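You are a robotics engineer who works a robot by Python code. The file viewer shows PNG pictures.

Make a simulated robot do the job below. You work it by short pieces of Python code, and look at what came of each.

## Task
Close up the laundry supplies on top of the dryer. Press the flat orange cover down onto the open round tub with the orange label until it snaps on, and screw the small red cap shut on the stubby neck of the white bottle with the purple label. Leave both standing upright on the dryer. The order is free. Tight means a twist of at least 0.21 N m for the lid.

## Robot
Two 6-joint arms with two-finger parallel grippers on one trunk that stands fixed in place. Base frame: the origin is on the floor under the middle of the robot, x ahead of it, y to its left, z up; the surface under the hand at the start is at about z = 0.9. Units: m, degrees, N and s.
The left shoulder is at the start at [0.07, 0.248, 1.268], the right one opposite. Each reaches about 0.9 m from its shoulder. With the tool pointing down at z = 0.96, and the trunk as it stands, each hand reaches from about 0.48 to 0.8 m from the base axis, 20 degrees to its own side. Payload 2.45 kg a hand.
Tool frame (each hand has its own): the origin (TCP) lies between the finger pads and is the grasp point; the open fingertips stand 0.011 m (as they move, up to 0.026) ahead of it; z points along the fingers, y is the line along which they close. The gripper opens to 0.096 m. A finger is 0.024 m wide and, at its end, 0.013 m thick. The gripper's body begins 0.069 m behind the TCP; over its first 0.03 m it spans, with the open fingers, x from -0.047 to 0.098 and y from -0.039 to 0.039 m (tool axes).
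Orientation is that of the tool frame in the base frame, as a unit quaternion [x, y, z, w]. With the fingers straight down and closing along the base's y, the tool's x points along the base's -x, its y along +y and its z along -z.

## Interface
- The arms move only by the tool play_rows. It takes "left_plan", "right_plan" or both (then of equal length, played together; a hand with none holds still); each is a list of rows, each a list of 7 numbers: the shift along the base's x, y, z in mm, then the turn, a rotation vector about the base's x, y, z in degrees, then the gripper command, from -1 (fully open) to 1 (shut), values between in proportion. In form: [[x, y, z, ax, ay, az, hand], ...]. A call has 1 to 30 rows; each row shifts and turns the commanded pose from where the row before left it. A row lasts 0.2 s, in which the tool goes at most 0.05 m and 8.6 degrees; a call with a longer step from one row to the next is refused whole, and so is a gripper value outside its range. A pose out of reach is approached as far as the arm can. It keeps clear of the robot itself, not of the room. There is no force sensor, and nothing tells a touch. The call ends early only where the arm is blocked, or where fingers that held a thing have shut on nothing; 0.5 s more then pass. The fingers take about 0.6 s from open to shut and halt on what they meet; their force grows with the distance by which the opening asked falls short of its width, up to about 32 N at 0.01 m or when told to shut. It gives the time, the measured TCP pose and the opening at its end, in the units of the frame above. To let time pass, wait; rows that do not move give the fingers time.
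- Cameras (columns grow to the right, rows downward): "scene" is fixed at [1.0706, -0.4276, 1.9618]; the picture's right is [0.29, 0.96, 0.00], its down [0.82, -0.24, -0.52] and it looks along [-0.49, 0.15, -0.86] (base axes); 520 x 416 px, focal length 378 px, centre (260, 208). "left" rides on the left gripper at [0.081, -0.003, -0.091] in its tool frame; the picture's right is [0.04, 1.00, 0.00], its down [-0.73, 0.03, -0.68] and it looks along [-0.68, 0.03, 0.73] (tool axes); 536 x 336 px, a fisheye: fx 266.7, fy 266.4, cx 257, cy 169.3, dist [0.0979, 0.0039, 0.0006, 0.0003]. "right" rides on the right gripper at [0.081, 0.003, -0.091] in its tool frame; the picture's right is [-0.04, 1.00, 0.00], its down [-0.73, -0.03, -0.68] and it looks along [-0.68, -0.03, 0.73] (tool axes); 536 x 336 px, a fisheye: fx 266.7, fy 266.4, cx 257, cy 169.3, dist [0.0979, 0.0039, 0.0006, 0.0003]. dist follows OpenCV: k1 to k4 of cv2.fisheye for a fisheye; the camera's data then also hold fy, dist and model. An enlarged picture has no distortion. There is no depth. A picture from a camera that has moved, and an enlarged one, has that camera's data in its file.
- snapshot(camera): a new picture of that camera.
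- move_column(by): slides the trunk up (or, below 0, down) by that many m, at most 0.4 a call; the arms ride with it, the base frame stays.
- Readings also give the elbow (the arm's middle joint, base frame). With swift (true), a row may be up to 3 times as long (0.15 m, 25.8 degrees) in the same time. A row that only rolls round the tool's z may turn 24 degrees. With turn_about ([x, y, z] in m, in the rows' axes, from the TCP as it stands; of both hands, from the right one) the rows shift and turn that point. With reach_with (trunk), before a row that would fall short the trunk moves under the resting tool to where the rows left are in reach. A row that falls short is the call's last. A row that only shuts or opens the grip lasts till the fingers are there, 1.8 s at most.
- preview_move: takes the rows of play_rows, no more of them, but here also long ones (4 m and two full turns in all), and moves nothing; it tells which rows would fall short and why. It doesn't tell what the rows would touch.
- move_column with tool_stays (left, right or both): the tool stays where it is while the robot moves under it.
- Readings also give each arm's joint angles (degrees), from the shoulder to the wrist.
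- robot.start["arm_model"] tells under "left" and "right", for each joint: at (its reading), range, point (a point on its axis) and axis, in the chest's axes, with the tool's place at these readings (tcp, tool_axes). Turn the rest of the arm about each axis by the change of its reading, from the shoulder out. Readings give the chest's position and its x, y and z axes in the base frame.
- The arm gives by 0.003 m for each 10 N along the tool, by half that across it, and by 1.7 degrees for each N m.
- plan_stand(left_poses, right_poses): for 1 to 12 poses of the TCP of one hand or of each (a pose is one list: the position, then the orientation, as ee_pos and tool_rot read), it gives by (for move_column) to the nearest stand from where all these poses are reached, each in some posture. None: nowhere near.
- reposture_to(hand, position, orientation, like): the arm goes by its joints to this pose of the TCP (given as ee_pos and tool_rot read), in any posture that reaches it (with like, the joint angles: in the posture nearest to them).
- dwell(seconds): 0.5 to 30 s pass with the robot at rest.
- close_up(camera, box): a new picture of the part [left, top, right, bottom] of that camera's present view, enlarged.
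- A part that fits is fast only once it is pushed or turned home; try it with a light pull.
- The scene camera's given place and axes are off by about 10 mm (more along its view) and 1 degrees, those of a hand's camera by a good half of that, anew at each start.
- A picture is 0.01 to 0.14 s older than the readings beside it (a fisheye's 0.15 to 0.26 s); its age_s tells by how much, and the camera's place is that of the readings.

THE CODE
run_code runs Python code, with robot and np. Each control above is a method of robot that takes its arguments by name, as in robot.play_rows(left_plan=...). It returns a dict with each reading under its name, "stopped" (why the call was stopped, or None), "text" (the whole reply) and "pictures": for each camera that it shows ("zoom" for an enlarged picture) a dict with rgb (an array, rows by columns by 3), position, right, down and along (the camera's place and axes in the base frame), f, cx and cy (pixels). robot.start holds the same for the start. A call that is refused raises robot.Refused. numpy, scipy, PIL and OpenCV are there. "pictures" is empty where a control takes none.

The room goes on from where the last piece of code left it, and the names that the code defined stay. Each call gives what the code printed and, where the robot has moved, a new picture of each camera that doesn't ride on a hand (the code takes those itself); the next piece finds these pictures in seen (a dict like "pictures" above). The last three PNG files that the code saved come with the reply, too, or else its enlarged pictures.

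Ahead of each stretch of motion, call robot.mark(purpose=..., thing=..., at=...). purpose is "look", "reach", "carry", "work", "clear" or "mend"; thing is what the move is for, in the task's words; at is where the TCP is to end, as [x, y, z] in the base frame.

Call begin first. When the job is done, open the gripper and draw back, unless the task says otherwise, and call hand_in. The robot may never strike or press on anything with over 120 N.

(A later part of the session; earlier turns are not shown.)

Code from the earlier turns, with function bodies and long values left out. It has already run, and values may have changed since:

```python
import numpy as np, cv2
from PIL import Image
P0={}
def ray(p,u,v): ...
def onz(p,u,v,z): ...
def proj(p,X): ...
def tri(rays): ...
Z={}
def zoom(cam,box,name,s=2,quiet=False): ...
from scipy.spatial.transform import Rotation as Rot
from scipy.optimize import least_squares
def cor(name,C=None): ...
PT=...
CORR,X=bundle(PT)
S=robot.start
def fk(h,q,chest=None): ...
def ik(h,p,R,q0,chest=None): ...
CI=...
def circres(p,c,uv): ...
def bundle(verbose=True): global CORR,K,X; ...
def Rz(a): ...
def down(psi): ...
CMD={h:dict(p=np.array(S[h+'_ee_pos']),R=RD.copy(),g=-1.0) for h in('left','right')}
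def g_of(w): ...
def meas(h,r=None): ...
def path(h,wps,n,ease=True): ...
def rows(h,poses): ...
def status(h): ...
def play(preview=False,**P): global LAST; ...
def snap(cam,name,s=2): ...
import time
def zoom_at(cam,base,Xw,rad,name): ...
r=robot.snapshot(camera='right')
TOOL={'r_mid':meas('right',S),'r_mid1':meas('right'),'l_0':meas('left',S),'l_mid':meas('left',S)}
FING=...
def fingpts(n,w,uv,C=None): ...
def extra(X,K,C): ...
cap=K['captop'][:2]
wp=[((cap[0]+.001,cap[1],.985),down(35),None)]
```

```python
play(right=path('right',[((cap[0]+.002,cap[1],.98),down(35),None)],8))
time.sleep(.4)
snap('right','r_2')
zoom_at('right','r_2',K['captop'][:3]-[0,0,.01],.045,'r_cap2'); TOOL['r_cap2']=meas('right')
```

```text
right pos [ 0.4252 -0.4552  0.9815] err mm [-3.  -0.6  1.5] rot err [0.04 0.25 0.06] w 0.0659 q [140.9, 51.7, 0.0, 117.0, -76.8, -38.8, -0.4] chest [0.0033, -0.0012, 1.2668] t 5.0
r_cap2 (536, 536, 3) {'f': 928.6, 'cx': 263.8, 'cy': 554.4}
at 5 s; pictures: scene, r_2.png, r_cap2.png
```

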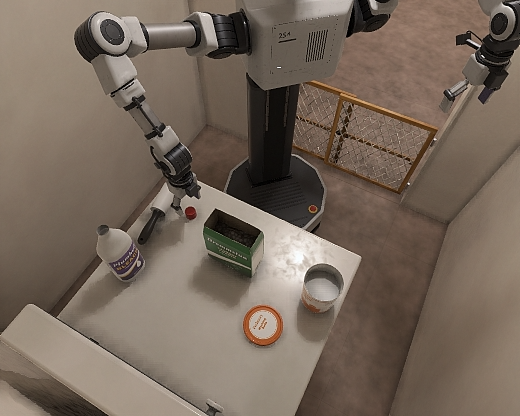

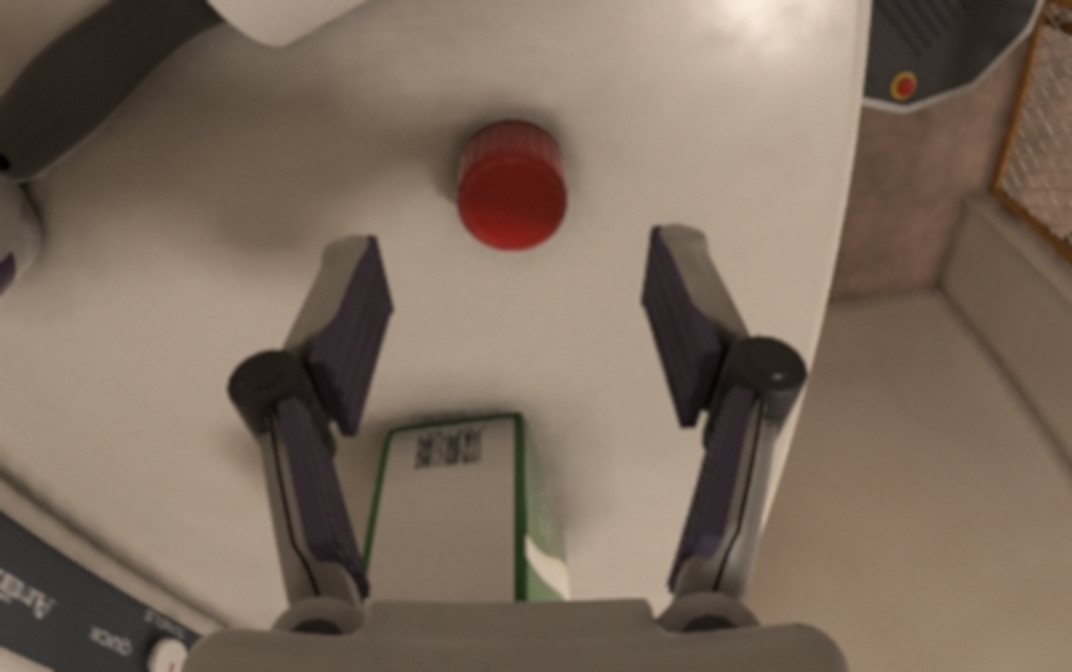

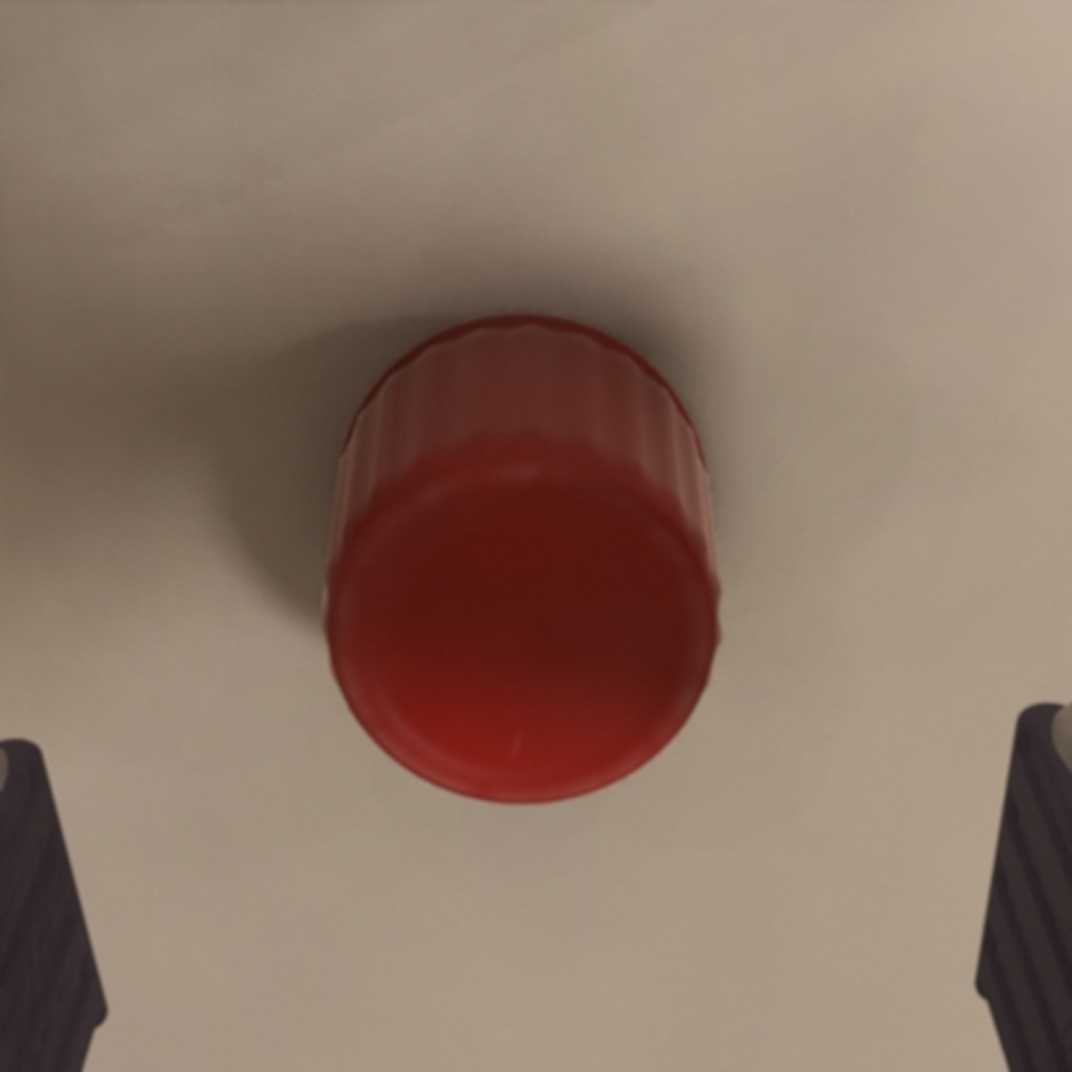

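```python
CI['captop'].append(('r_cap2',[(525,444),(400,485),(328,610),(360,724),(440,787),(523,804),(610,785),(686,719),(717,615),(650,485)]))
CI['capbot'].append(('r_cap2',[(345,442),(385,375),(450,328),(522,314),(595,330),(660,375),(700,445)]))
PT['scratch']=[('r_cap2',517,742),('r_cap1',920,468),('s_cap2',548,417)]
PT['boxFRb'].append(('r_2',521,413))
bundle(False); print(X['scratch'])
for f in FING: print(f[0],(fingpts(*f)*1000).round(1).tolist())
```

```text
cost 53.66253072390185
[[ 0.5 11.8 -0.5]
 [ 2.8  1.  -4.9]
 [-0.3 -0.1  5.3]] [[ 0.36  0.55  0.13]
 [-0.18 -0.27  0.16]
 [-0.67 -0.38 -0.03]]
tub [ 0.8003 -0.1642  1.0226  0.0518] [1.1, 0.7, 1.3, 0.9]
tubbase [ 0.8005 -0.1643  0.8984  0.0457] [0.7, 1.0, 0.6]
label [ 0.8306 -0.3369  0.9061  0.0393] [0.4, 0.6, 1.2]
lidtop [ 0.8306 -0.3369  0.9068  0.0548] [0.8, 0.9, 1.3]
lidbot [ 0.8307 -0.3368  0.8982  0.055 ] [1.4, 0.8, 0.4]
captop [ 0.4279 -0.4551  0.9249  0.0168] [1.2, 0.6, 1.2]
capbot [ 0.4281 -0.455   0.8983  0.0176] [0.7, 0.5, 1.3]
neck [ 0.5591 -0.663   1.1439  0.0149] [0.4, 0.4]
[ 0.43643242 -0.45035996  0.92564415]
r_mid [[11.8, -48.0, 10.8], [-11.6, -48.0, 10.4], [12.1, 48.0, 9.8], [-12.2, 48.0, 10.6]]
r_mid1 [[10.5, -33.0, 22.1], [-13.9, -33.0, 22.1], [11.2, 33.0, 20.7], [-13.4, 33.0, 21.8]]
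l_0 [[11.8, -48.0, 10.5], [-11.0, -48.0, 10.3], [11.5, 48.0, 10.3], [-12.3, 48.0, 10.9]]
at 5 s; pictures: none, as the robot has not moved
```

```python
def rel(h,d): return CMD[h]['p']+np.array(d)
def hold(h,poses,g,n=1):
    l=poses[-1] if poses else (CMD[h]['p'],CMD[h]['R'],CMD[h]['g'])
    return poses+[(l[0],l[1],l[2] if g is None else g)]*n
robot.mark(purpose='reach',thing='small red cap',at=[0.428,-0.455,0.932])
P=path('right',[(rel('right',[.0025,0,-.0495]),None,g_of(.05))],4)
play(right=hold('right',P,1.0))
time.sleep(.4)
snap('right','r_3')
zoom_at('right','r_3',K['captop'][:3]-[0,0,.01],.04,'r_cap3'); TOOL['r_cap3']=meas('right')
```

```text
right pos [ 0.4288 -0.455   0.9311] err mm [-1.9 -0.4  0.6] rot err [0.29 0.21 0.02] w 0.0352 q [130.7, 48.0, 0.0, 113.9, -78.9, -29.4, 2.4] chest [0.0033, -0.0013, 1.2668] t 7.1
r_cap3 (536, 536, 3) {'f': 803.6, 'cx': 257.6, 'cy': 373.9}
at 7 s; pictures: scene, r_3.png, r_cap3.png
```

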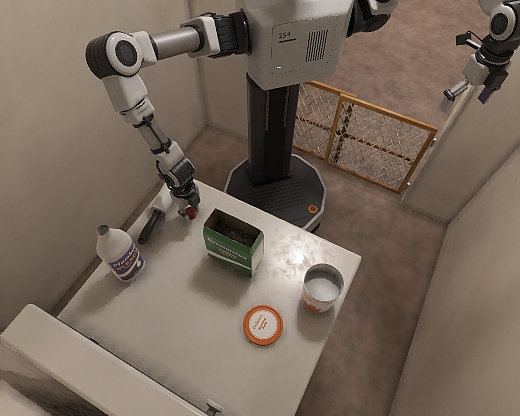

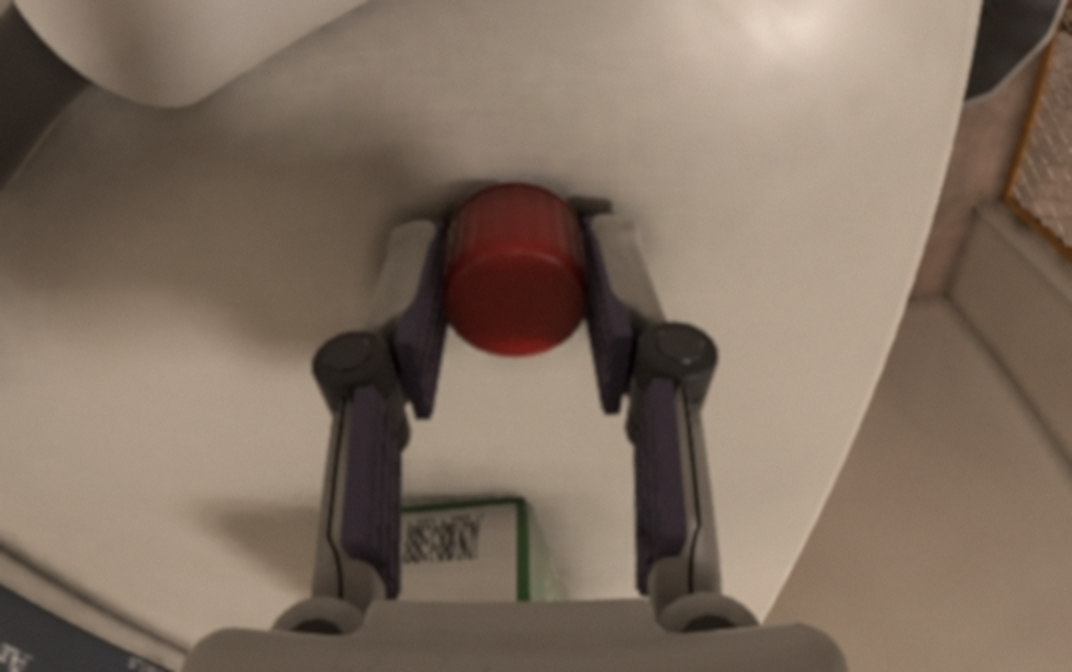

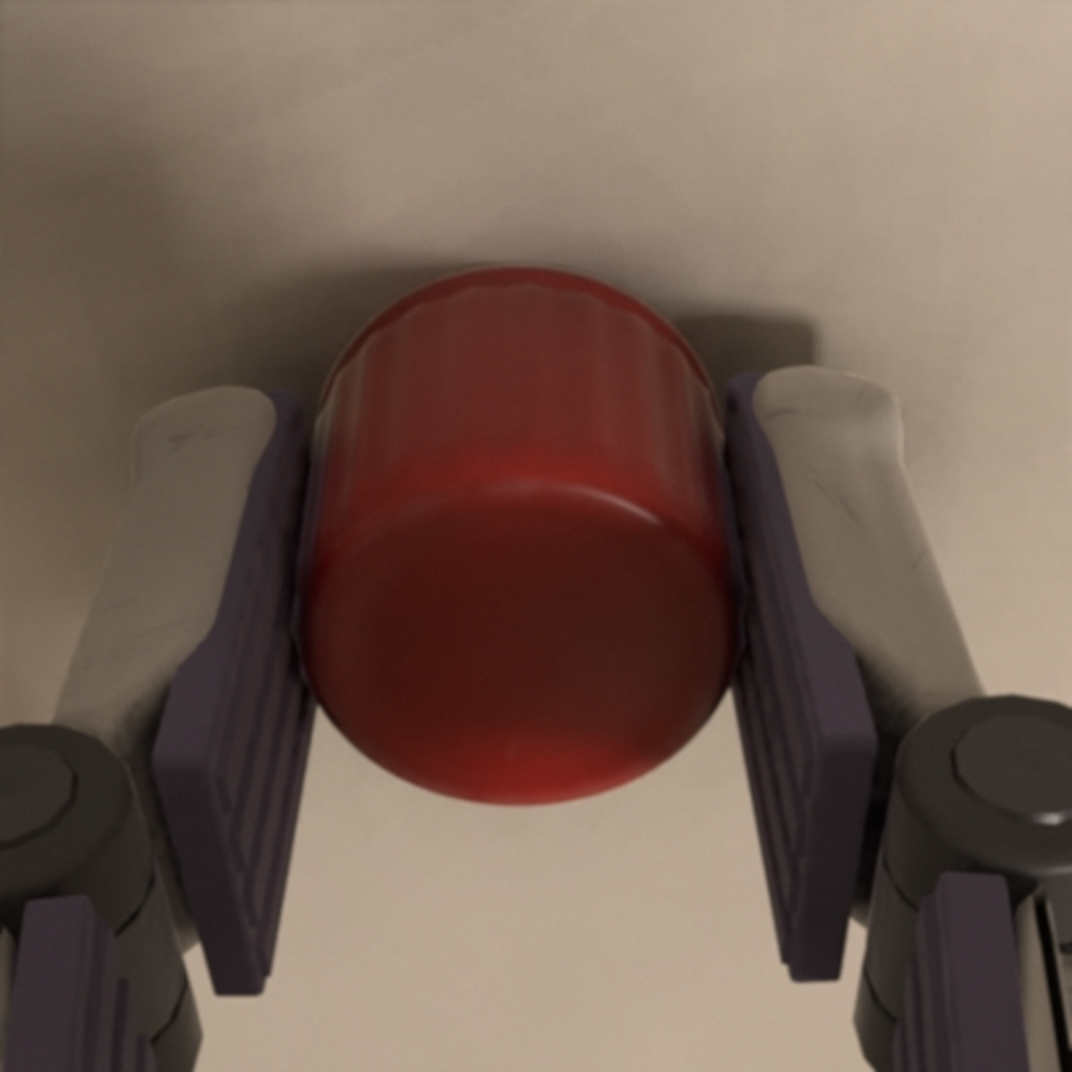

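```python
def fitc(obs,c0,free=(0,1)):
    c0=np.array(c0,float); free=list(free)
    def f(x):
        c=c0.copy(); c[free]=x; return np.concatenate([circres(cor(n),c,uv) for n,uv in obs])
    s=least_squares(f,c0[free],x_scale=.01); c=c0.copy(); c[free]=s.x
    return c.round(4),round(float(np.sqrt(np.mean(s.fun**2))),2)
print(fitc([('r_cap3',[(325,388),(370,322),(440,279),(520,266),(600,282),(670,330),(712,395)])],K['capbot']))
print(fitc([('r_cap3',[(300,620),(330,712),(410,780),(525,806),(630,779),(712,705),(739,610)])],K['captop']))
nk=K['neck']
P=path('right',[(rel('right',[0.002,-0.004,.05]),down(45),None),((.445,-.49,1.11),down(75),None),((.495,-.57,1.21),down(108),None),((nk[0]+.002,nk[1],1.208),down(140),None)],16)
play(preview=True,right=P)
```

```text
(array([ 0.4297, -0.4556,  0.8983,  0.0176]), 0.54)
(array([ 0.429 , -0.4558,  0.9249,  0.0168]), 2.33)
right max step 38.5 8.1
every row is in reach
at 7 s; pictures: scene
```

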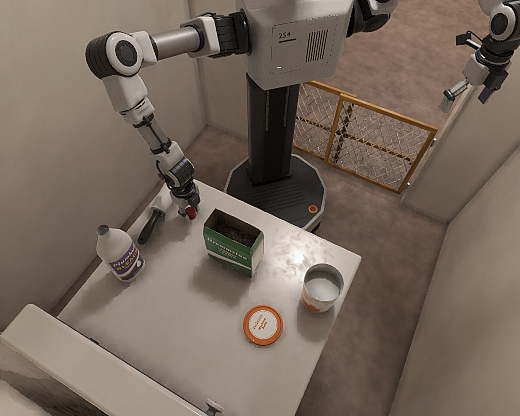

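```python
robot.mark(purpose='carry',thing='small red cap',at=[0.559,-0.663,1.17])
play(right=P)
time.sleep(.4)
snap('right','r_4')
zoom_at('right','r_4',nk[:3]+[0,0,.015],.05,'r_neck4'); TOOL['r_neck4']=meas('right')
zoom('scene',[70,190,140,260],'s_neck4')
```

```text
right pos [ 0.5583 -0.6652  1.2101] err mm [-2.8 -2.2  2.1] rot err [-0.15 -0.07  0.23] w 0.0352 q [135.8, 42.9, 0.0, 47.7, -29.7, -80.3, -167.9] chest [0.0057, -0.0016, 1.269] t 10.8
r_neck4 (536, 536, 3) {'f': 757.9, 'cx': 261.2, 'cy': 474.8}
s_neck4 (416, 520, 3) {'f': 2245.0, 'cx': 1181.1, 'cy': 107.0}
at 11 s; pictures: scene, r_4.png, r_neck4.png, s_neck4.png
```

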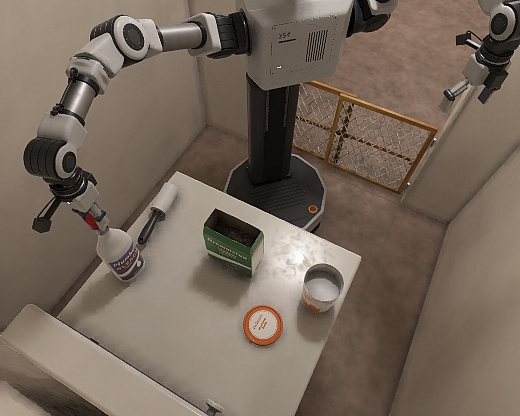

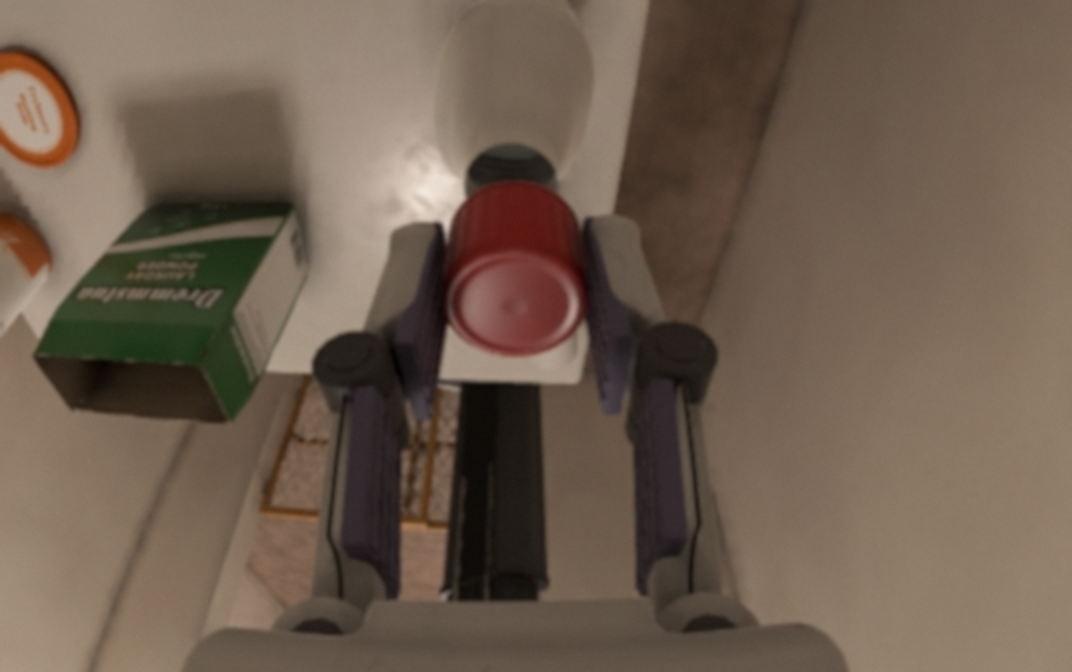

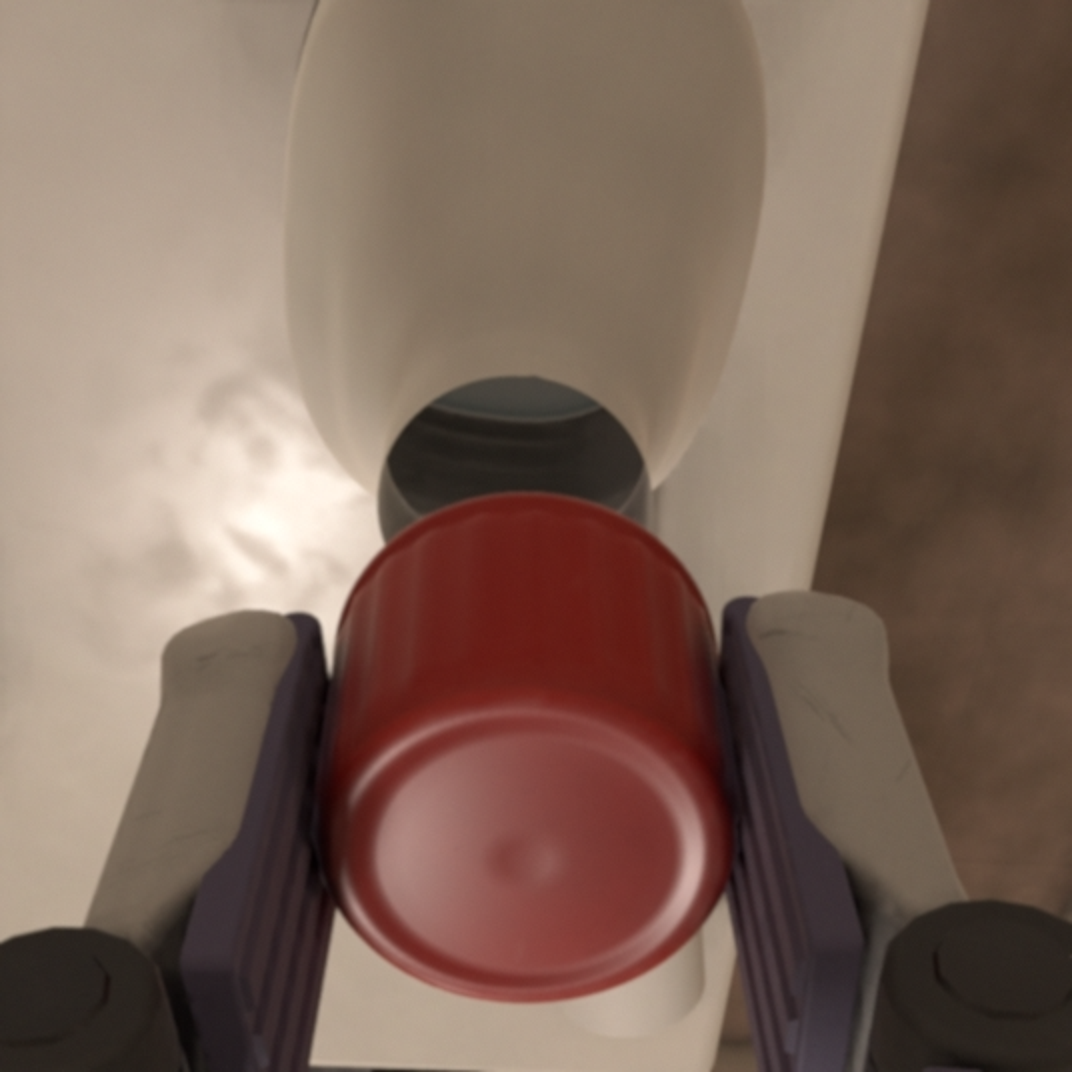

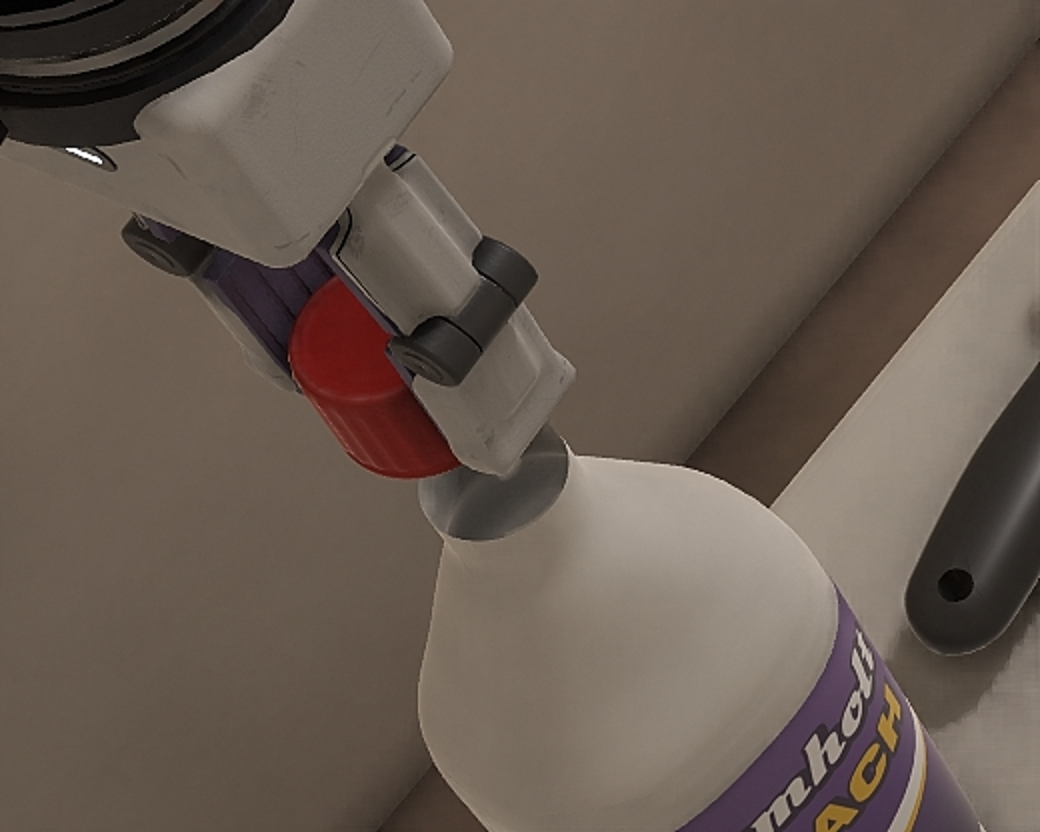

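```python
zoom('right',[0,15,60,95],'r_lid4')
o4=('r_neck4',[(385,540),(378,505),(388,455),(420,411),(465,384),(520,375),(570,387),(615,418),(644,462),(650,505)])
CI['neck'].append(o4)
print(fitc([o4],K['neck']),fitc([o4],K['neck'],(0,1,2)))
bundle(False)
print(fitc([o4],K['neck']))
tp,tR=meas('right')
print('cap',fitc([('r_neck4',[(342,615),(385,548),(450,505),(525,491),(600,506),(665,549),(705,605)])],[tp[0],tp[1],tp[2]-.0328,.0176]),tp)
print('cap scene',fitc([('s_neck4',[(352,453),(375,471),(410,478),(440,474),(460,467)])],[tp[0],tp[1],tp[2]-.0328,.0176]))
```

```text
r_lid4 (536, 536, 3) {'f': 1037.8, 'cx': 1435.8, 'cy': 869.4}
(array([ 0.5601, -0.661 ,  1.1439,  0.0149]), 0.84) (array([ 0.5593, -0.6601,  1.141 ,  0.0149]), 0.21)
cost 60.490440609498926
[[ 5.2  9.3  1.6]
 [ 2.4  1.  -5. ]
 [-0.6  0.7  5.9]] [[ 0.22  0.36  0.07]
 [-0.12 -0.14  0.14]
 [-0.55 -0.18 -0.07]]
tub [ 0.7999 -0.1628  1.0225  0.0516] [1.1, 0.8, 1.2, 0.8]
tubbase [ 0.8002 -0.1629  0.8984  0.0457] [0.8, 0.8, 0.5]
label [ 0.8305 -0.3351  0.9057  0.0392] [0.4, 0.7, 1.3]
lidtop [ 0.8305 -0.3351  0.9063  0.0548] [0.7, 1.1, 1.3]
lidbot [ 0.8306 -0.3351  0.898   0.0549] [1.4, 0.8, 0.4]
captop [ 0.4284 -0.4544  0.9244  0.0168] [1.3, 0.7, 1.2]
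capbot [ 0.4286 -0.4543  0.898   0.0177] [0.7, 0.7, 1.4]
neck [ 0.5594 -0.661   1.1438  0.0148] [0.5, 0.6, 1.0]
(array([ 0.5595, -0.6608,  1.1438,  0.0148]), 0.53)
cap (array([ 0.5595, -0.6624,  1.1773,  0.0176]), 1.15) [ 0.5583 -0.6652  1.2101]
cap scene (array([ 0.5599, -0.6618,  1.1773,  0.0176]), 0.09)
at 11 s; pictures: r_lid4.png
```

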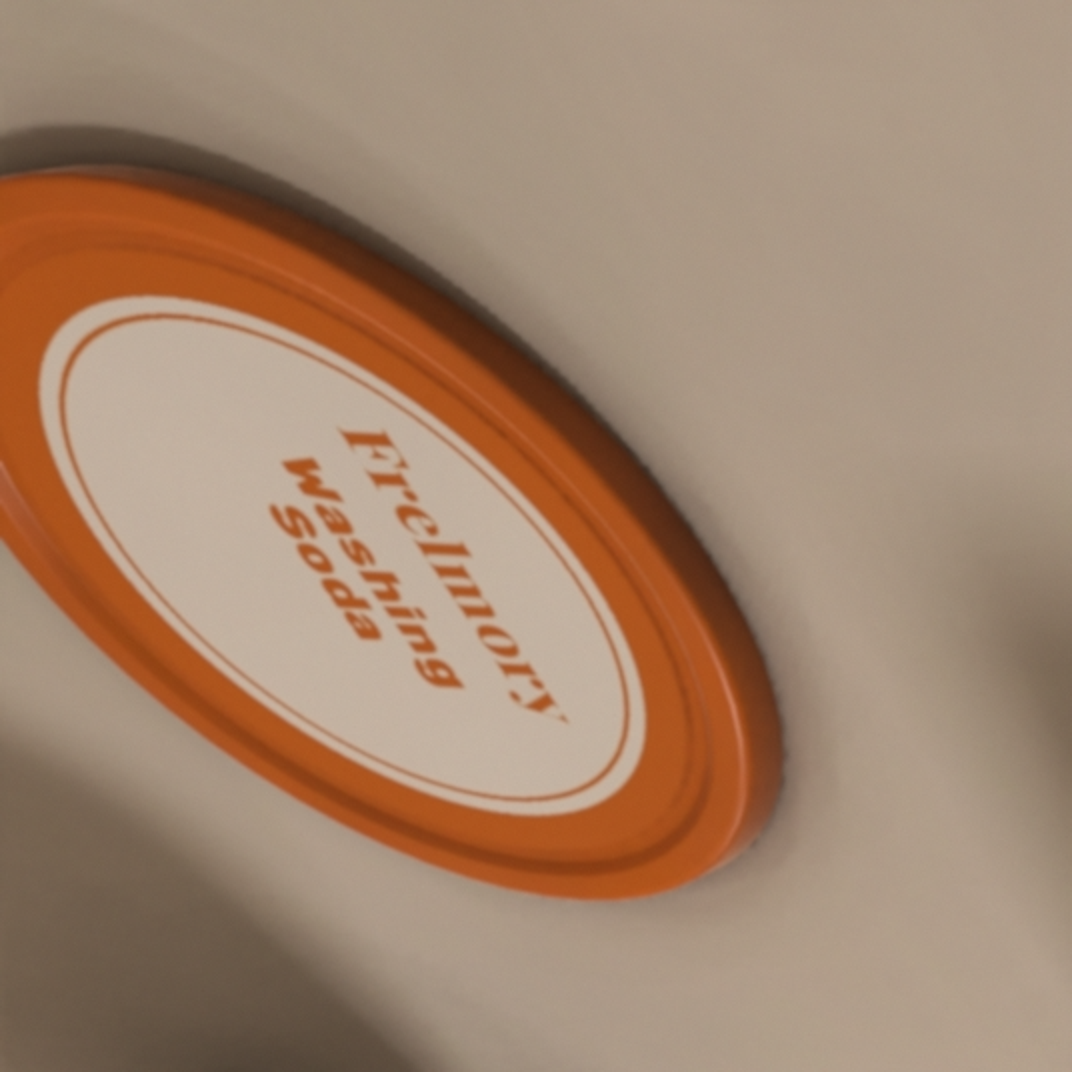

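```python
def camM(p):
    M=np.stack([p['right'],p['down'],p['along']],1); U,_,Vt=np.linalg.svd(M); return U@Vt
MT={}
for h in('left','right'):
    tp,tR=meas(h,S); MT[h]=(tR.T@(P0[h]['position']-tp),tR.T@camM(P0[h])); print(h,MT[h][0],MT[h][1].round(4).tolist())
def tool_of(p,h):
    R=camM(p)@MT[h][1].T; return p['position']-R@MT[h][0],R
for n in ['r_mid1','r_cap2','r_cap3','r_neck4']:
    a,R=tool_of(Z[n],'right'); print(n,((a-TOOL[n][0])*1000).round(1),np.degrees(Rot.from_matrix(R@TOOL[n][1].T).as_rotvec()).round(2))
for n in ['r_4','r_neck4','r_lid4']: print(Z[n]['position'],Z[n]['right'])
def now(h,pr=True):
    p=robot.snapshot(camera=h)['pictures'][h]; a,R=tool_of(p,h); c=CMD[h]
    if pr: print(h,'now',a.round(4),'err',((a-c['p'])*1000).round(1),np.degrees(Rot.from_matrix(R@c['R'].T).as_rotvec()).round(2))
    return a,R
now('right');now('left');
```

```text
left [ 0.0811 -0.0035 -0.0904] [[0.0418, -0.7354, -0.6764], [0.9991, 0.0311, 0.0279], [0.0005, -0.677, 0.736]]
right [ 0.08227347  0.00426437 -0.09083563] [[-0.0435, -0.7328, -0.679], [0.9991, -0.0327, -0.0287], [-0.0012, -0.6796, 0.7336]]
r_mid1 [ 1.5  0.2 -1.1] [0.01 0.05 0.1 ]
r_cap2 [ 1.9  0.6 -1.6] [-0.14 -0.05  0.26]
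r_cap3 [ 1.6  0.  -0.4] [-0.13  0.    0.13]
r_neck4 [ 0.4  3.5 -1.7] [ 0.08 -0.1   0.19]
[ 0.6191 -0.7173  1.2995] [-0.6701 -0.7423 -0.    ]
[ 0.6191 -0.7173  1.2995] [-0.6701 -0.7423 -0.    ]
[ 0.6191 -0.7173  1.2995] [-0.6701 -0.7423 -0.    ]
right now [ 0.5587 -0.6617  1.2084] err [-2.4  1.3  0.4] [-0.06 -0.17  0.41]
left now [0.564  0.2468 1.3225] err [-0.2 -2.7  0.5] [ 0.17 -0.16 -0.07]
at 11 s; pictures: none, as the robot has not moved
```

```python
for h,sg in(('left',-1),('right',1)):
    a=np.radians(42.7); M0=np.array([[0,-np.cos(a),-np.sin(a)],[1,0,0],[0,-np.sin(a),np.cos(a)]])
    MT[h]=(np.array([.0812,sg*.0034,-.0907]),Rz(sg*2.42)@M0)
now('right')
robot.mark(purpose='carry',thing='small red cap',at=[0.559,-0.661,1.168])
play(right=path('right',[(rel('right',[.0006,.0009,-.024]),None,None),(rel('right',[.0006,.0009,-.040]),None,None)],7))
time.sleep(.4); now('right')
snap('right','r_5')
zoom('right',[190,30,325,190],'r_neck5')
zoom('scene',[80,205,160,290],'s_neck5')
```

```text
right now [ 0.5588 -0.6629  1.2087] err [-2.2  0.   0.7] [-0.04 -0.04  0.34]
right pos [ 0.5585 -0.6624  1.1725] err mm [-3.2 -0.3  4.5] rot err [-0.36  0.01  0.27] w 0.0352 q [134.0, 43.9, 0.0, 51.4, -30.1, -75.2, -166.7] chest [0.004, -0.0015, 1.2682] t 12.3
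right now [ 0.5598 -0.6619  1.1745] err [-1.9  0.2  6.5] [-0.37 -0.07  0.18]
r_neck5 (536, 536, 3) {'f': 828.0, 'cx': 266.1, 'cy': 470.3}
s_neck5 (416, 520, 3) {'f': 1848.8, 'cx': 945.2, 'cy': 14.7}
at 12 s; pictures: scene, r_5.png, r_neck5.png, s_neck5.png
```

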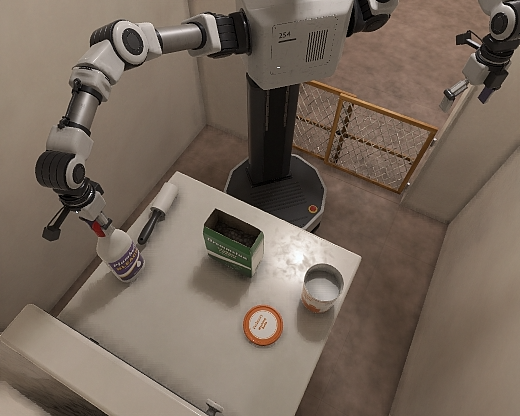

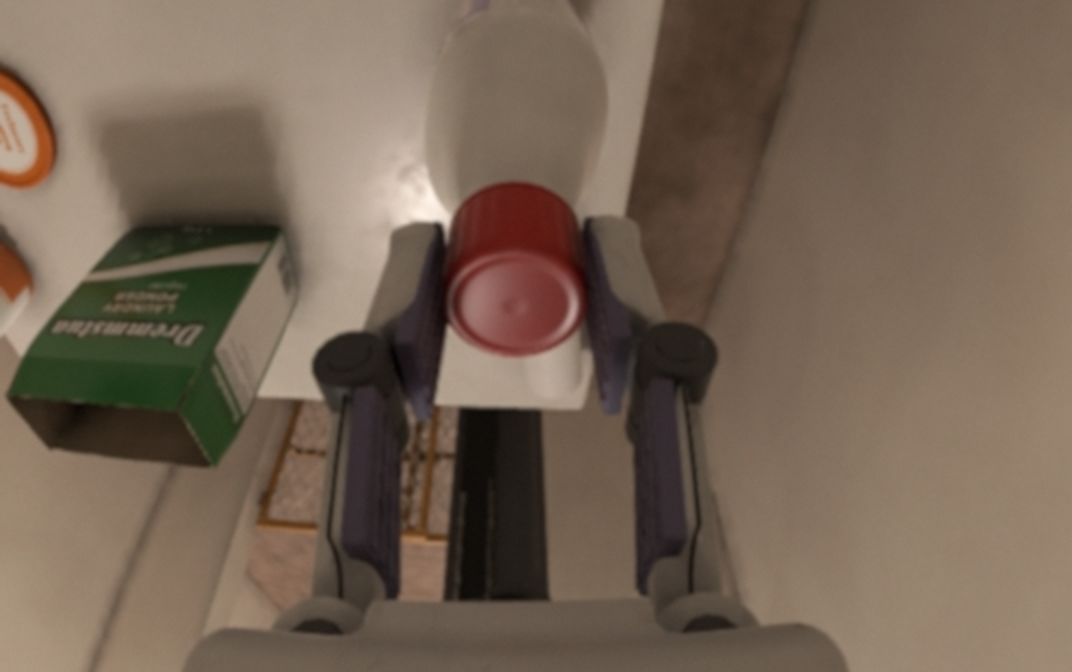

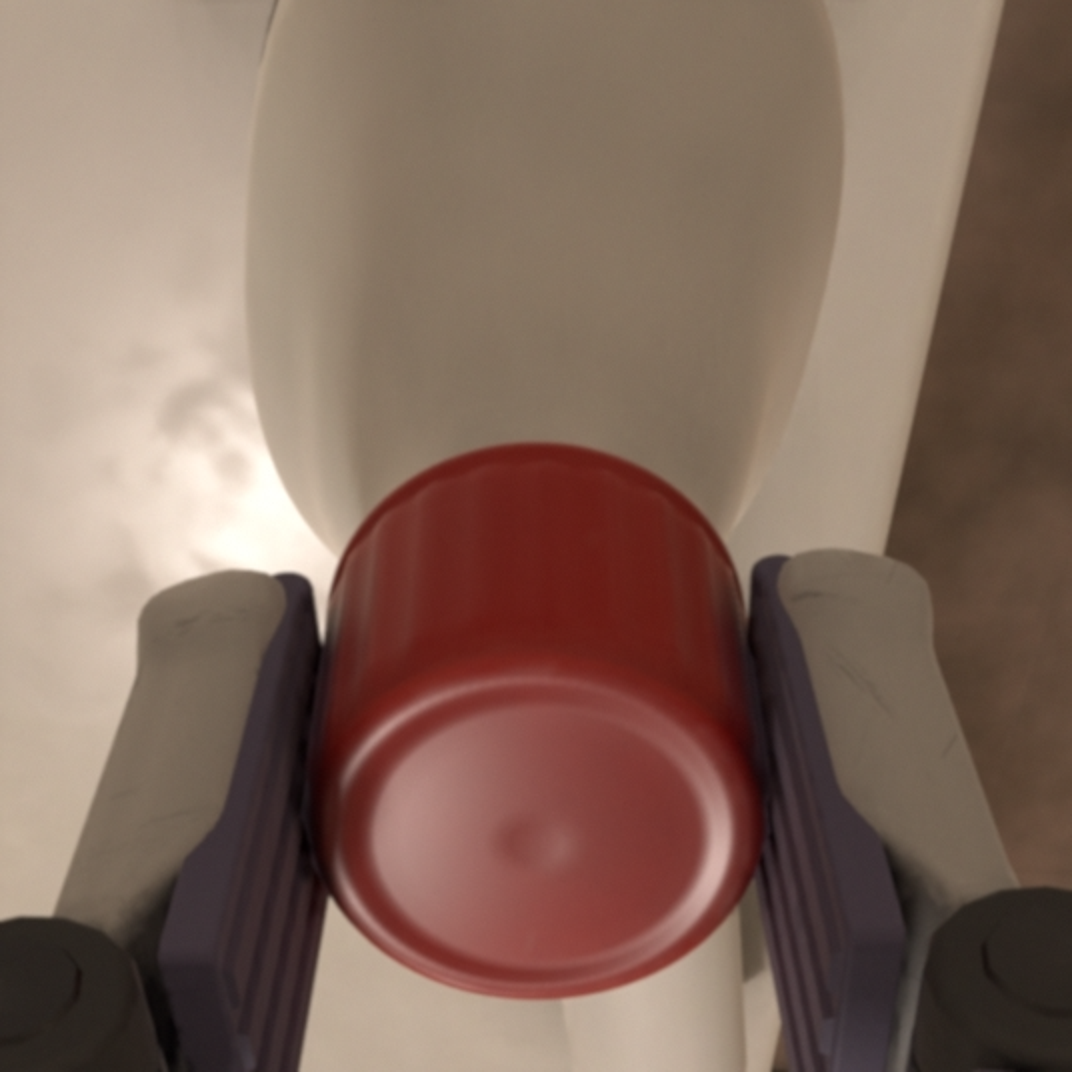

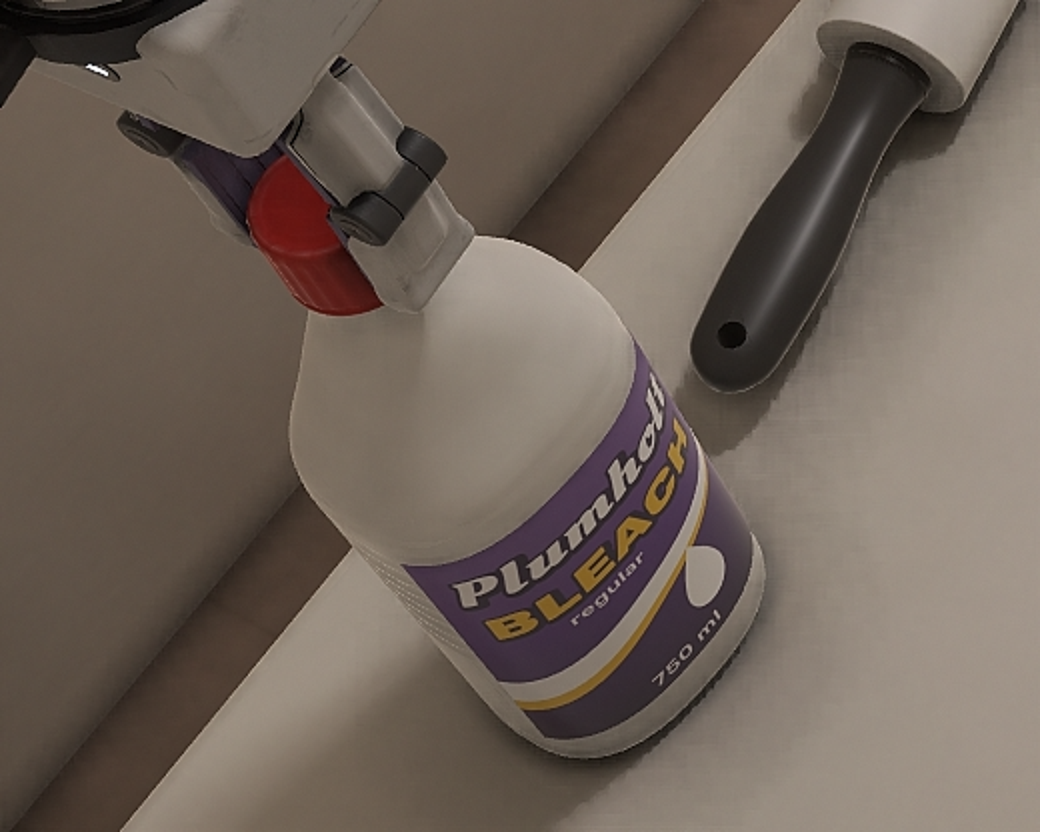

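```python
zoom('scene',[88,212,122,244],'s_neck5b')
def red_edge(name,pts,half=6):
    """refine points (2x coords) to the red/non-red edge along the normal from their centroid"""
    from scipy.ndimage import map_coordinates
    im=Z[name]['rgb'].astype(float); G=im[...,1]
    pts=np.array(pts,float)/2; out=[]
    for i,p in enumerate(pts):
        t=pts[min(i+1,len(pts)-1)]-pts[max(i-1,0)]; n=np.array([t[1],-t[0]]); n/=np.linalg.norm(n)
        s=np.linspace(-half,half,49); v=map_coordinates(G,[p[1]+s*n[1]-.5,p[0]+s*n[0]-.5],order=1)
        d=np.abs(np.convolve(np.gradient(v),np.ones(5),'same')); out.append((p+n*s[d.argmax()])*2)
    return out
e5=red_edge('s_neck5',[(294,298),(305,308),(320,314),(340,316),(362,314),(380,306)])
for z in [1.136,1.138,1.14,1.142,1.144]:
    c,r=fitc([('s_neck5',e5)],[.559,-.661,z,.0176]); d=c[:2]-K['neck'][:2]
    print(z,c,r,'tool xy off mm',(down(140)[:2,:2].T@d*1000).round(1))
def overlay(name,circs,out='ov.png',pts=()):
    p=cor(name); im=np.array(Image.fromarray(p['rgb']).resize((p['rgb'].shape[1]*2,p['rgb'].shape[0]*2),Image.BICUBIC))
    a=np.linspace(0,2*np.pi,90)
    for c in circs:
        for u,v in proj(p,np.stack([c[0]+c[3]*np.cos(a),c[1]+c[3]*np.sin(a),0*a+c[2]],1))*2: cv2.circle(im,(int(u),int(v)),1,(0,255,0),-1)
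    if len(pts):
        for u,v in proj(p,np.array(pts))*2: cv2.circle(im,(int(u),int(v)),2,(0,255,255),-1)
    Image.fromarray(im).save(out)
overlay('s_neck5b',[K['neck']])
overlay('r_neck5',[K['neck']],'ov2.png')
```

```text
s_neck5b (416, 520, 3) {'f': 4911.0, 'cx': 2275.0, 'cy': -52.0}
1.136 [ 0.5571 -0.6623  1.136   0.0176] 0.29 tool xy off mm [-0.9  2.5]
1.138 [ 0.5583 -0.6617  1.138   0.0176] 0.3 tool xy off mm [-0.4  1.2]
1.14 [ 0.5596 -0.6611  1.14    0.0176] 0.31 tool xy off mm [ 0.2 -0.1]
1.142 [ 0.5608 -0.6605  1.142   0.0176] 0.31 tool xy off mm [ 0.7 -1.3]
1.144 [ 0.562  -0.6599  1.144   0.0176] 0.32 tool xy off mm [ 1.3 -2.5]
at 12 s; pictures: s_neck5b.png, ov.png, ov2.png
```

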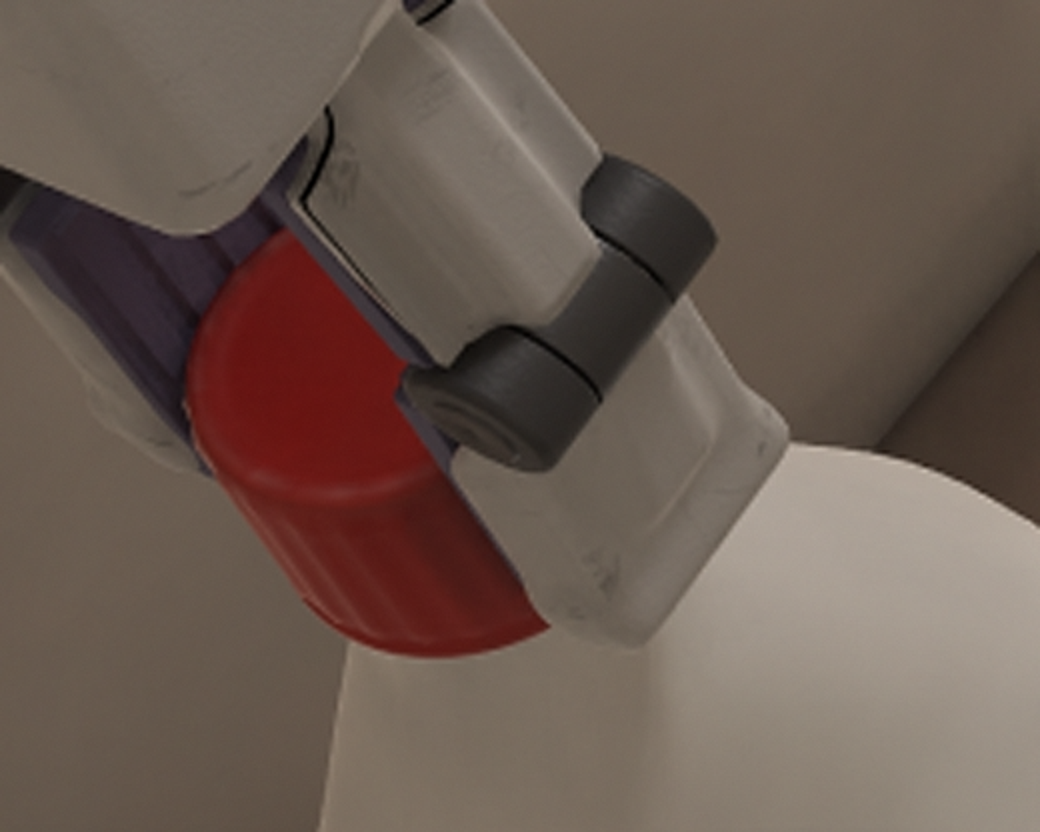

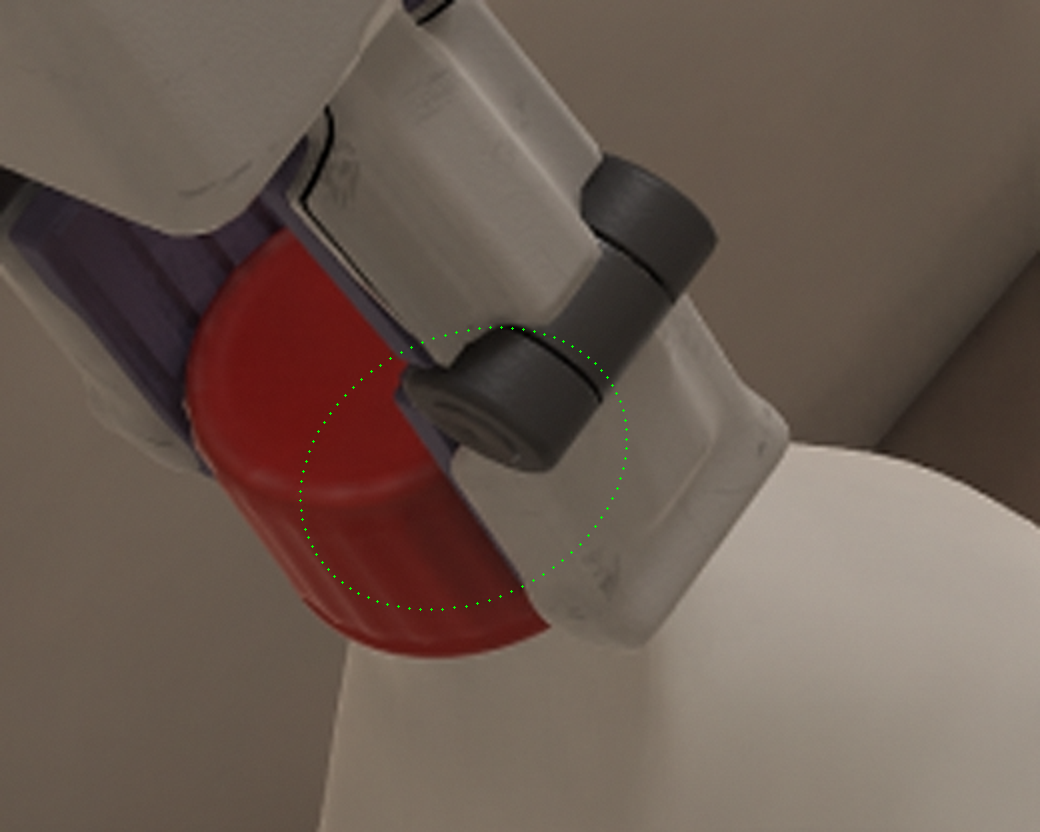

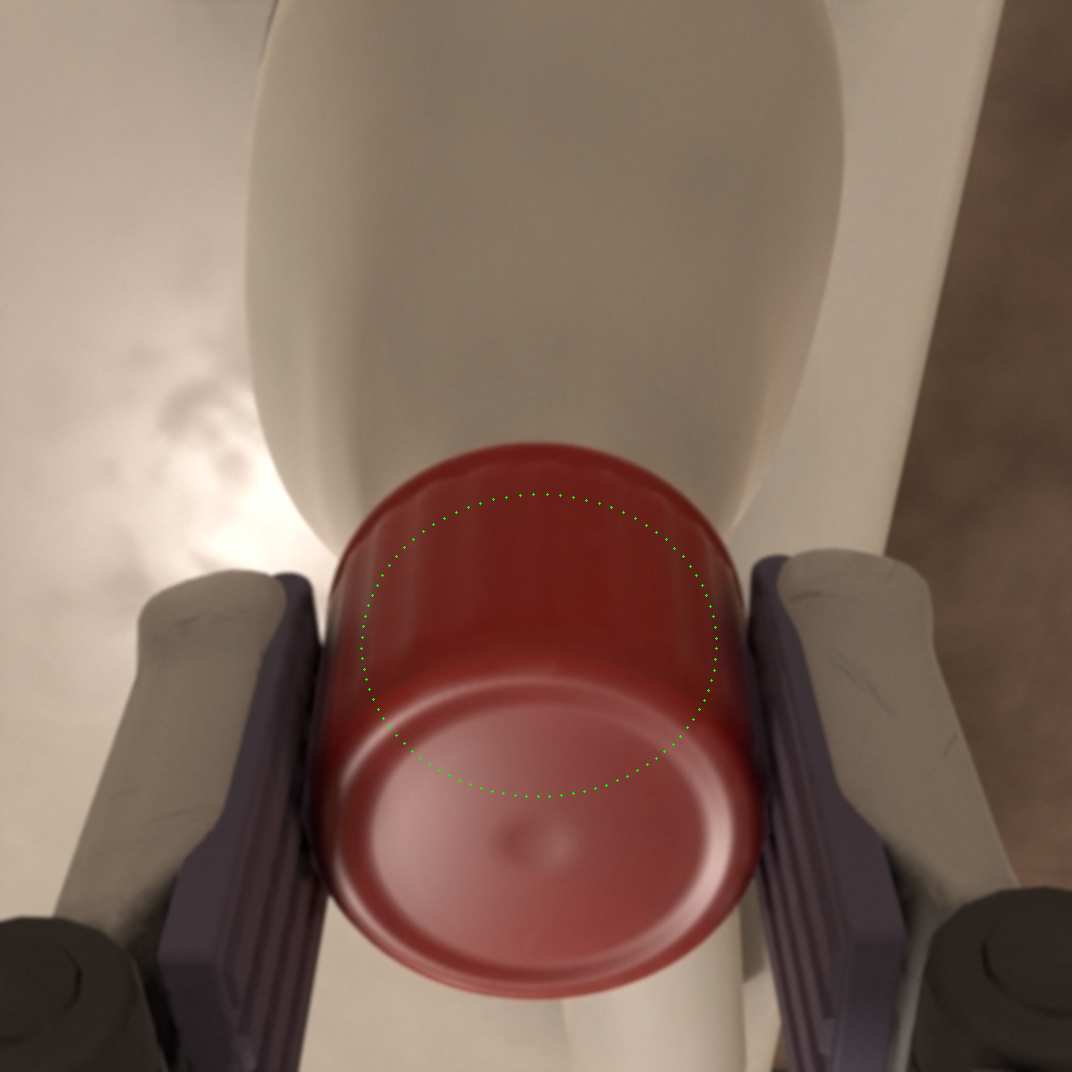

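```python
PSI=140
def twist(steps):
    """steps: list of (deg clockwise, mm down)"""
    global PSI
    P=[];p=CMD['right']['p'].copy()
    for a,dz in steps:
        PSI-=a; p=p-[0,0,dz/1000]; P.append((p.copy(),down(PSI),CMD['right']['g']))
    play(right=P); time.sleep(.4); now('right')
ref=Z['s_neck5']['rgb']
def bottle_shift(name='s_tw'):
    p=zoom('scene',[80,205,160,290],name,quiet=True); o=[]
    for u,v in [(470,592),(703,575),(590,560),(545,715)]:
        u//=2;v//=2;T=ref[v-14:v+14,u-14:u+14]
        m=cv2.matchTemplate(p['rgb'],T,cv2.TM_CCOEFF_NORMED);_,s,_,l=cv2.minMaxLoc(m);o.append((l[0]+14-u,l[1]+14-v,round(s,2)))
    print('label shift',o)
robot.mark(purpose='work',thing='small red cap',at=[0.559,-0.661,1.168])
twist([(8,0.5)]+[(20.5,0)]*8+[(8,1.0)])
bottle_shift()
```

```text
right pos [ 0.5596 -0.6635  1.1722] err mm [-2.1 -1.4  5.7] rot err [-0.44 -0.21  0.12] w 0.0349 q [133.9, 44.0, 0.0, 51.4, -30.0, -74.9, 13.2] chest [0.0042, -0.0015, 1.2681] t 14.7
right now [ 0.5608 -0.663   1.1714] err [-0.9 -1.   4.9] [-0.38 -0.21  0.35]
label shift [(1, -2, 0.95), (0, 0, 0.97), (1, -2, 0.91), (-1, -1, 0.97)]
at 15 s; pictures: scene, s_tw.png
```

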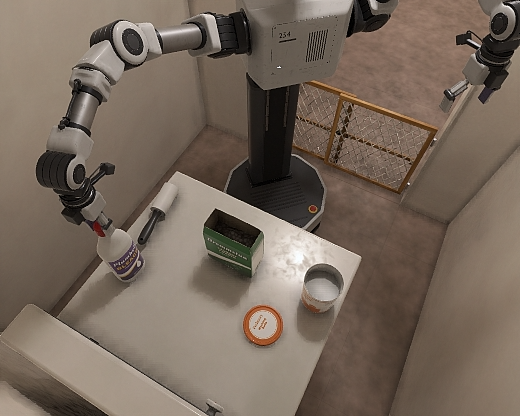

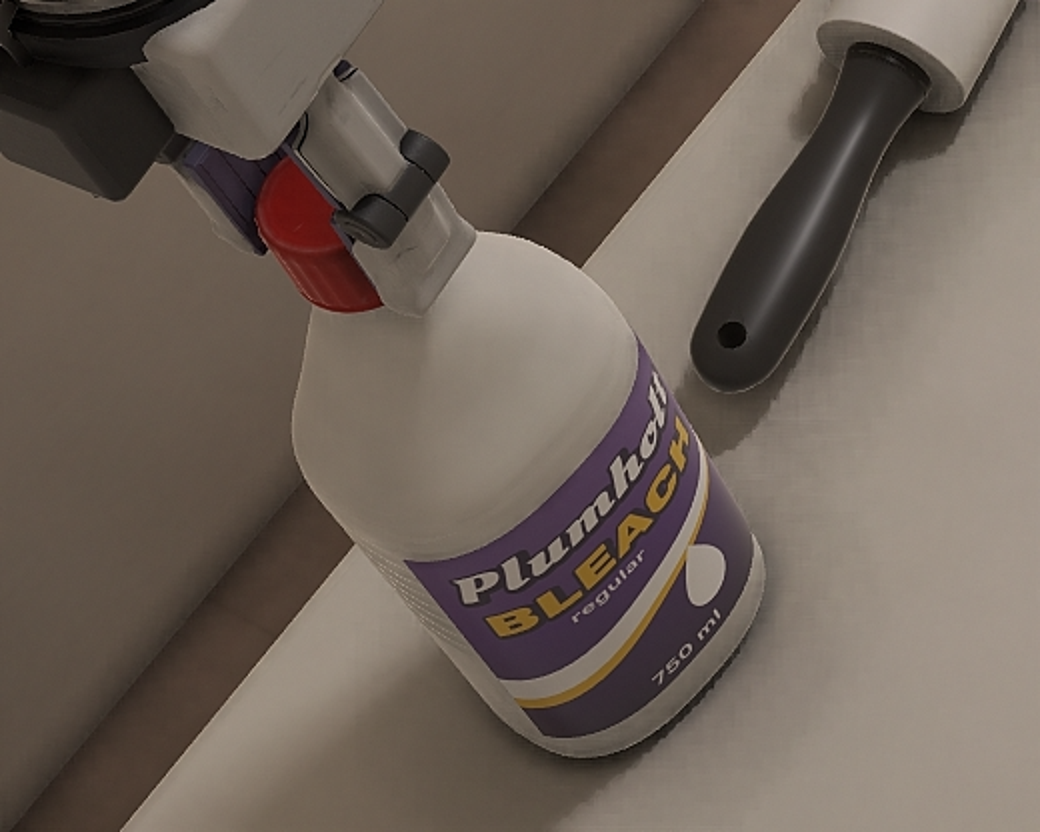

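```python
zoom('right',[215,80,305,185],'r_c6')
twist([(8,1.0)]+[(18.5,0)]*4+[(8,1.0)])
bottle_shift()
zoom('right',[215,80,305,185],'r_c7');
```

```text
r_c6 (536, 536, 3) {'f': 1318.4, 'cx': 252.1, 'cy': 457.4}
right pos [ 0.5596 -0.6613  1.1704] err mm [-2.1  0.8  5.9] rot err [-0.06 -0.15  0.05] w 0.0349 q [133.7, 44.0, 0.0, 51.4, -29.7, -75.0, 103.2] chest [0.0037, 0.0, 1.2676] t 16.3
right now [ 0.5592 -0.6609  1.172 ] err [-2.4  1.2  7.5] [-0.2  -0.05  0.25]
label shift [(18, -7, 0.54), (-6, 18, 0.67), (-13, 10, 0.56), (-6, -6, 0.86)]
r_c7 (536, 536, 3) {'f': 1318.4, 'cx': 252.1, 'cy': 457.4}
at 16 s; pictures: scene, r_c6.png, s_tw.png, r_c7.png
```

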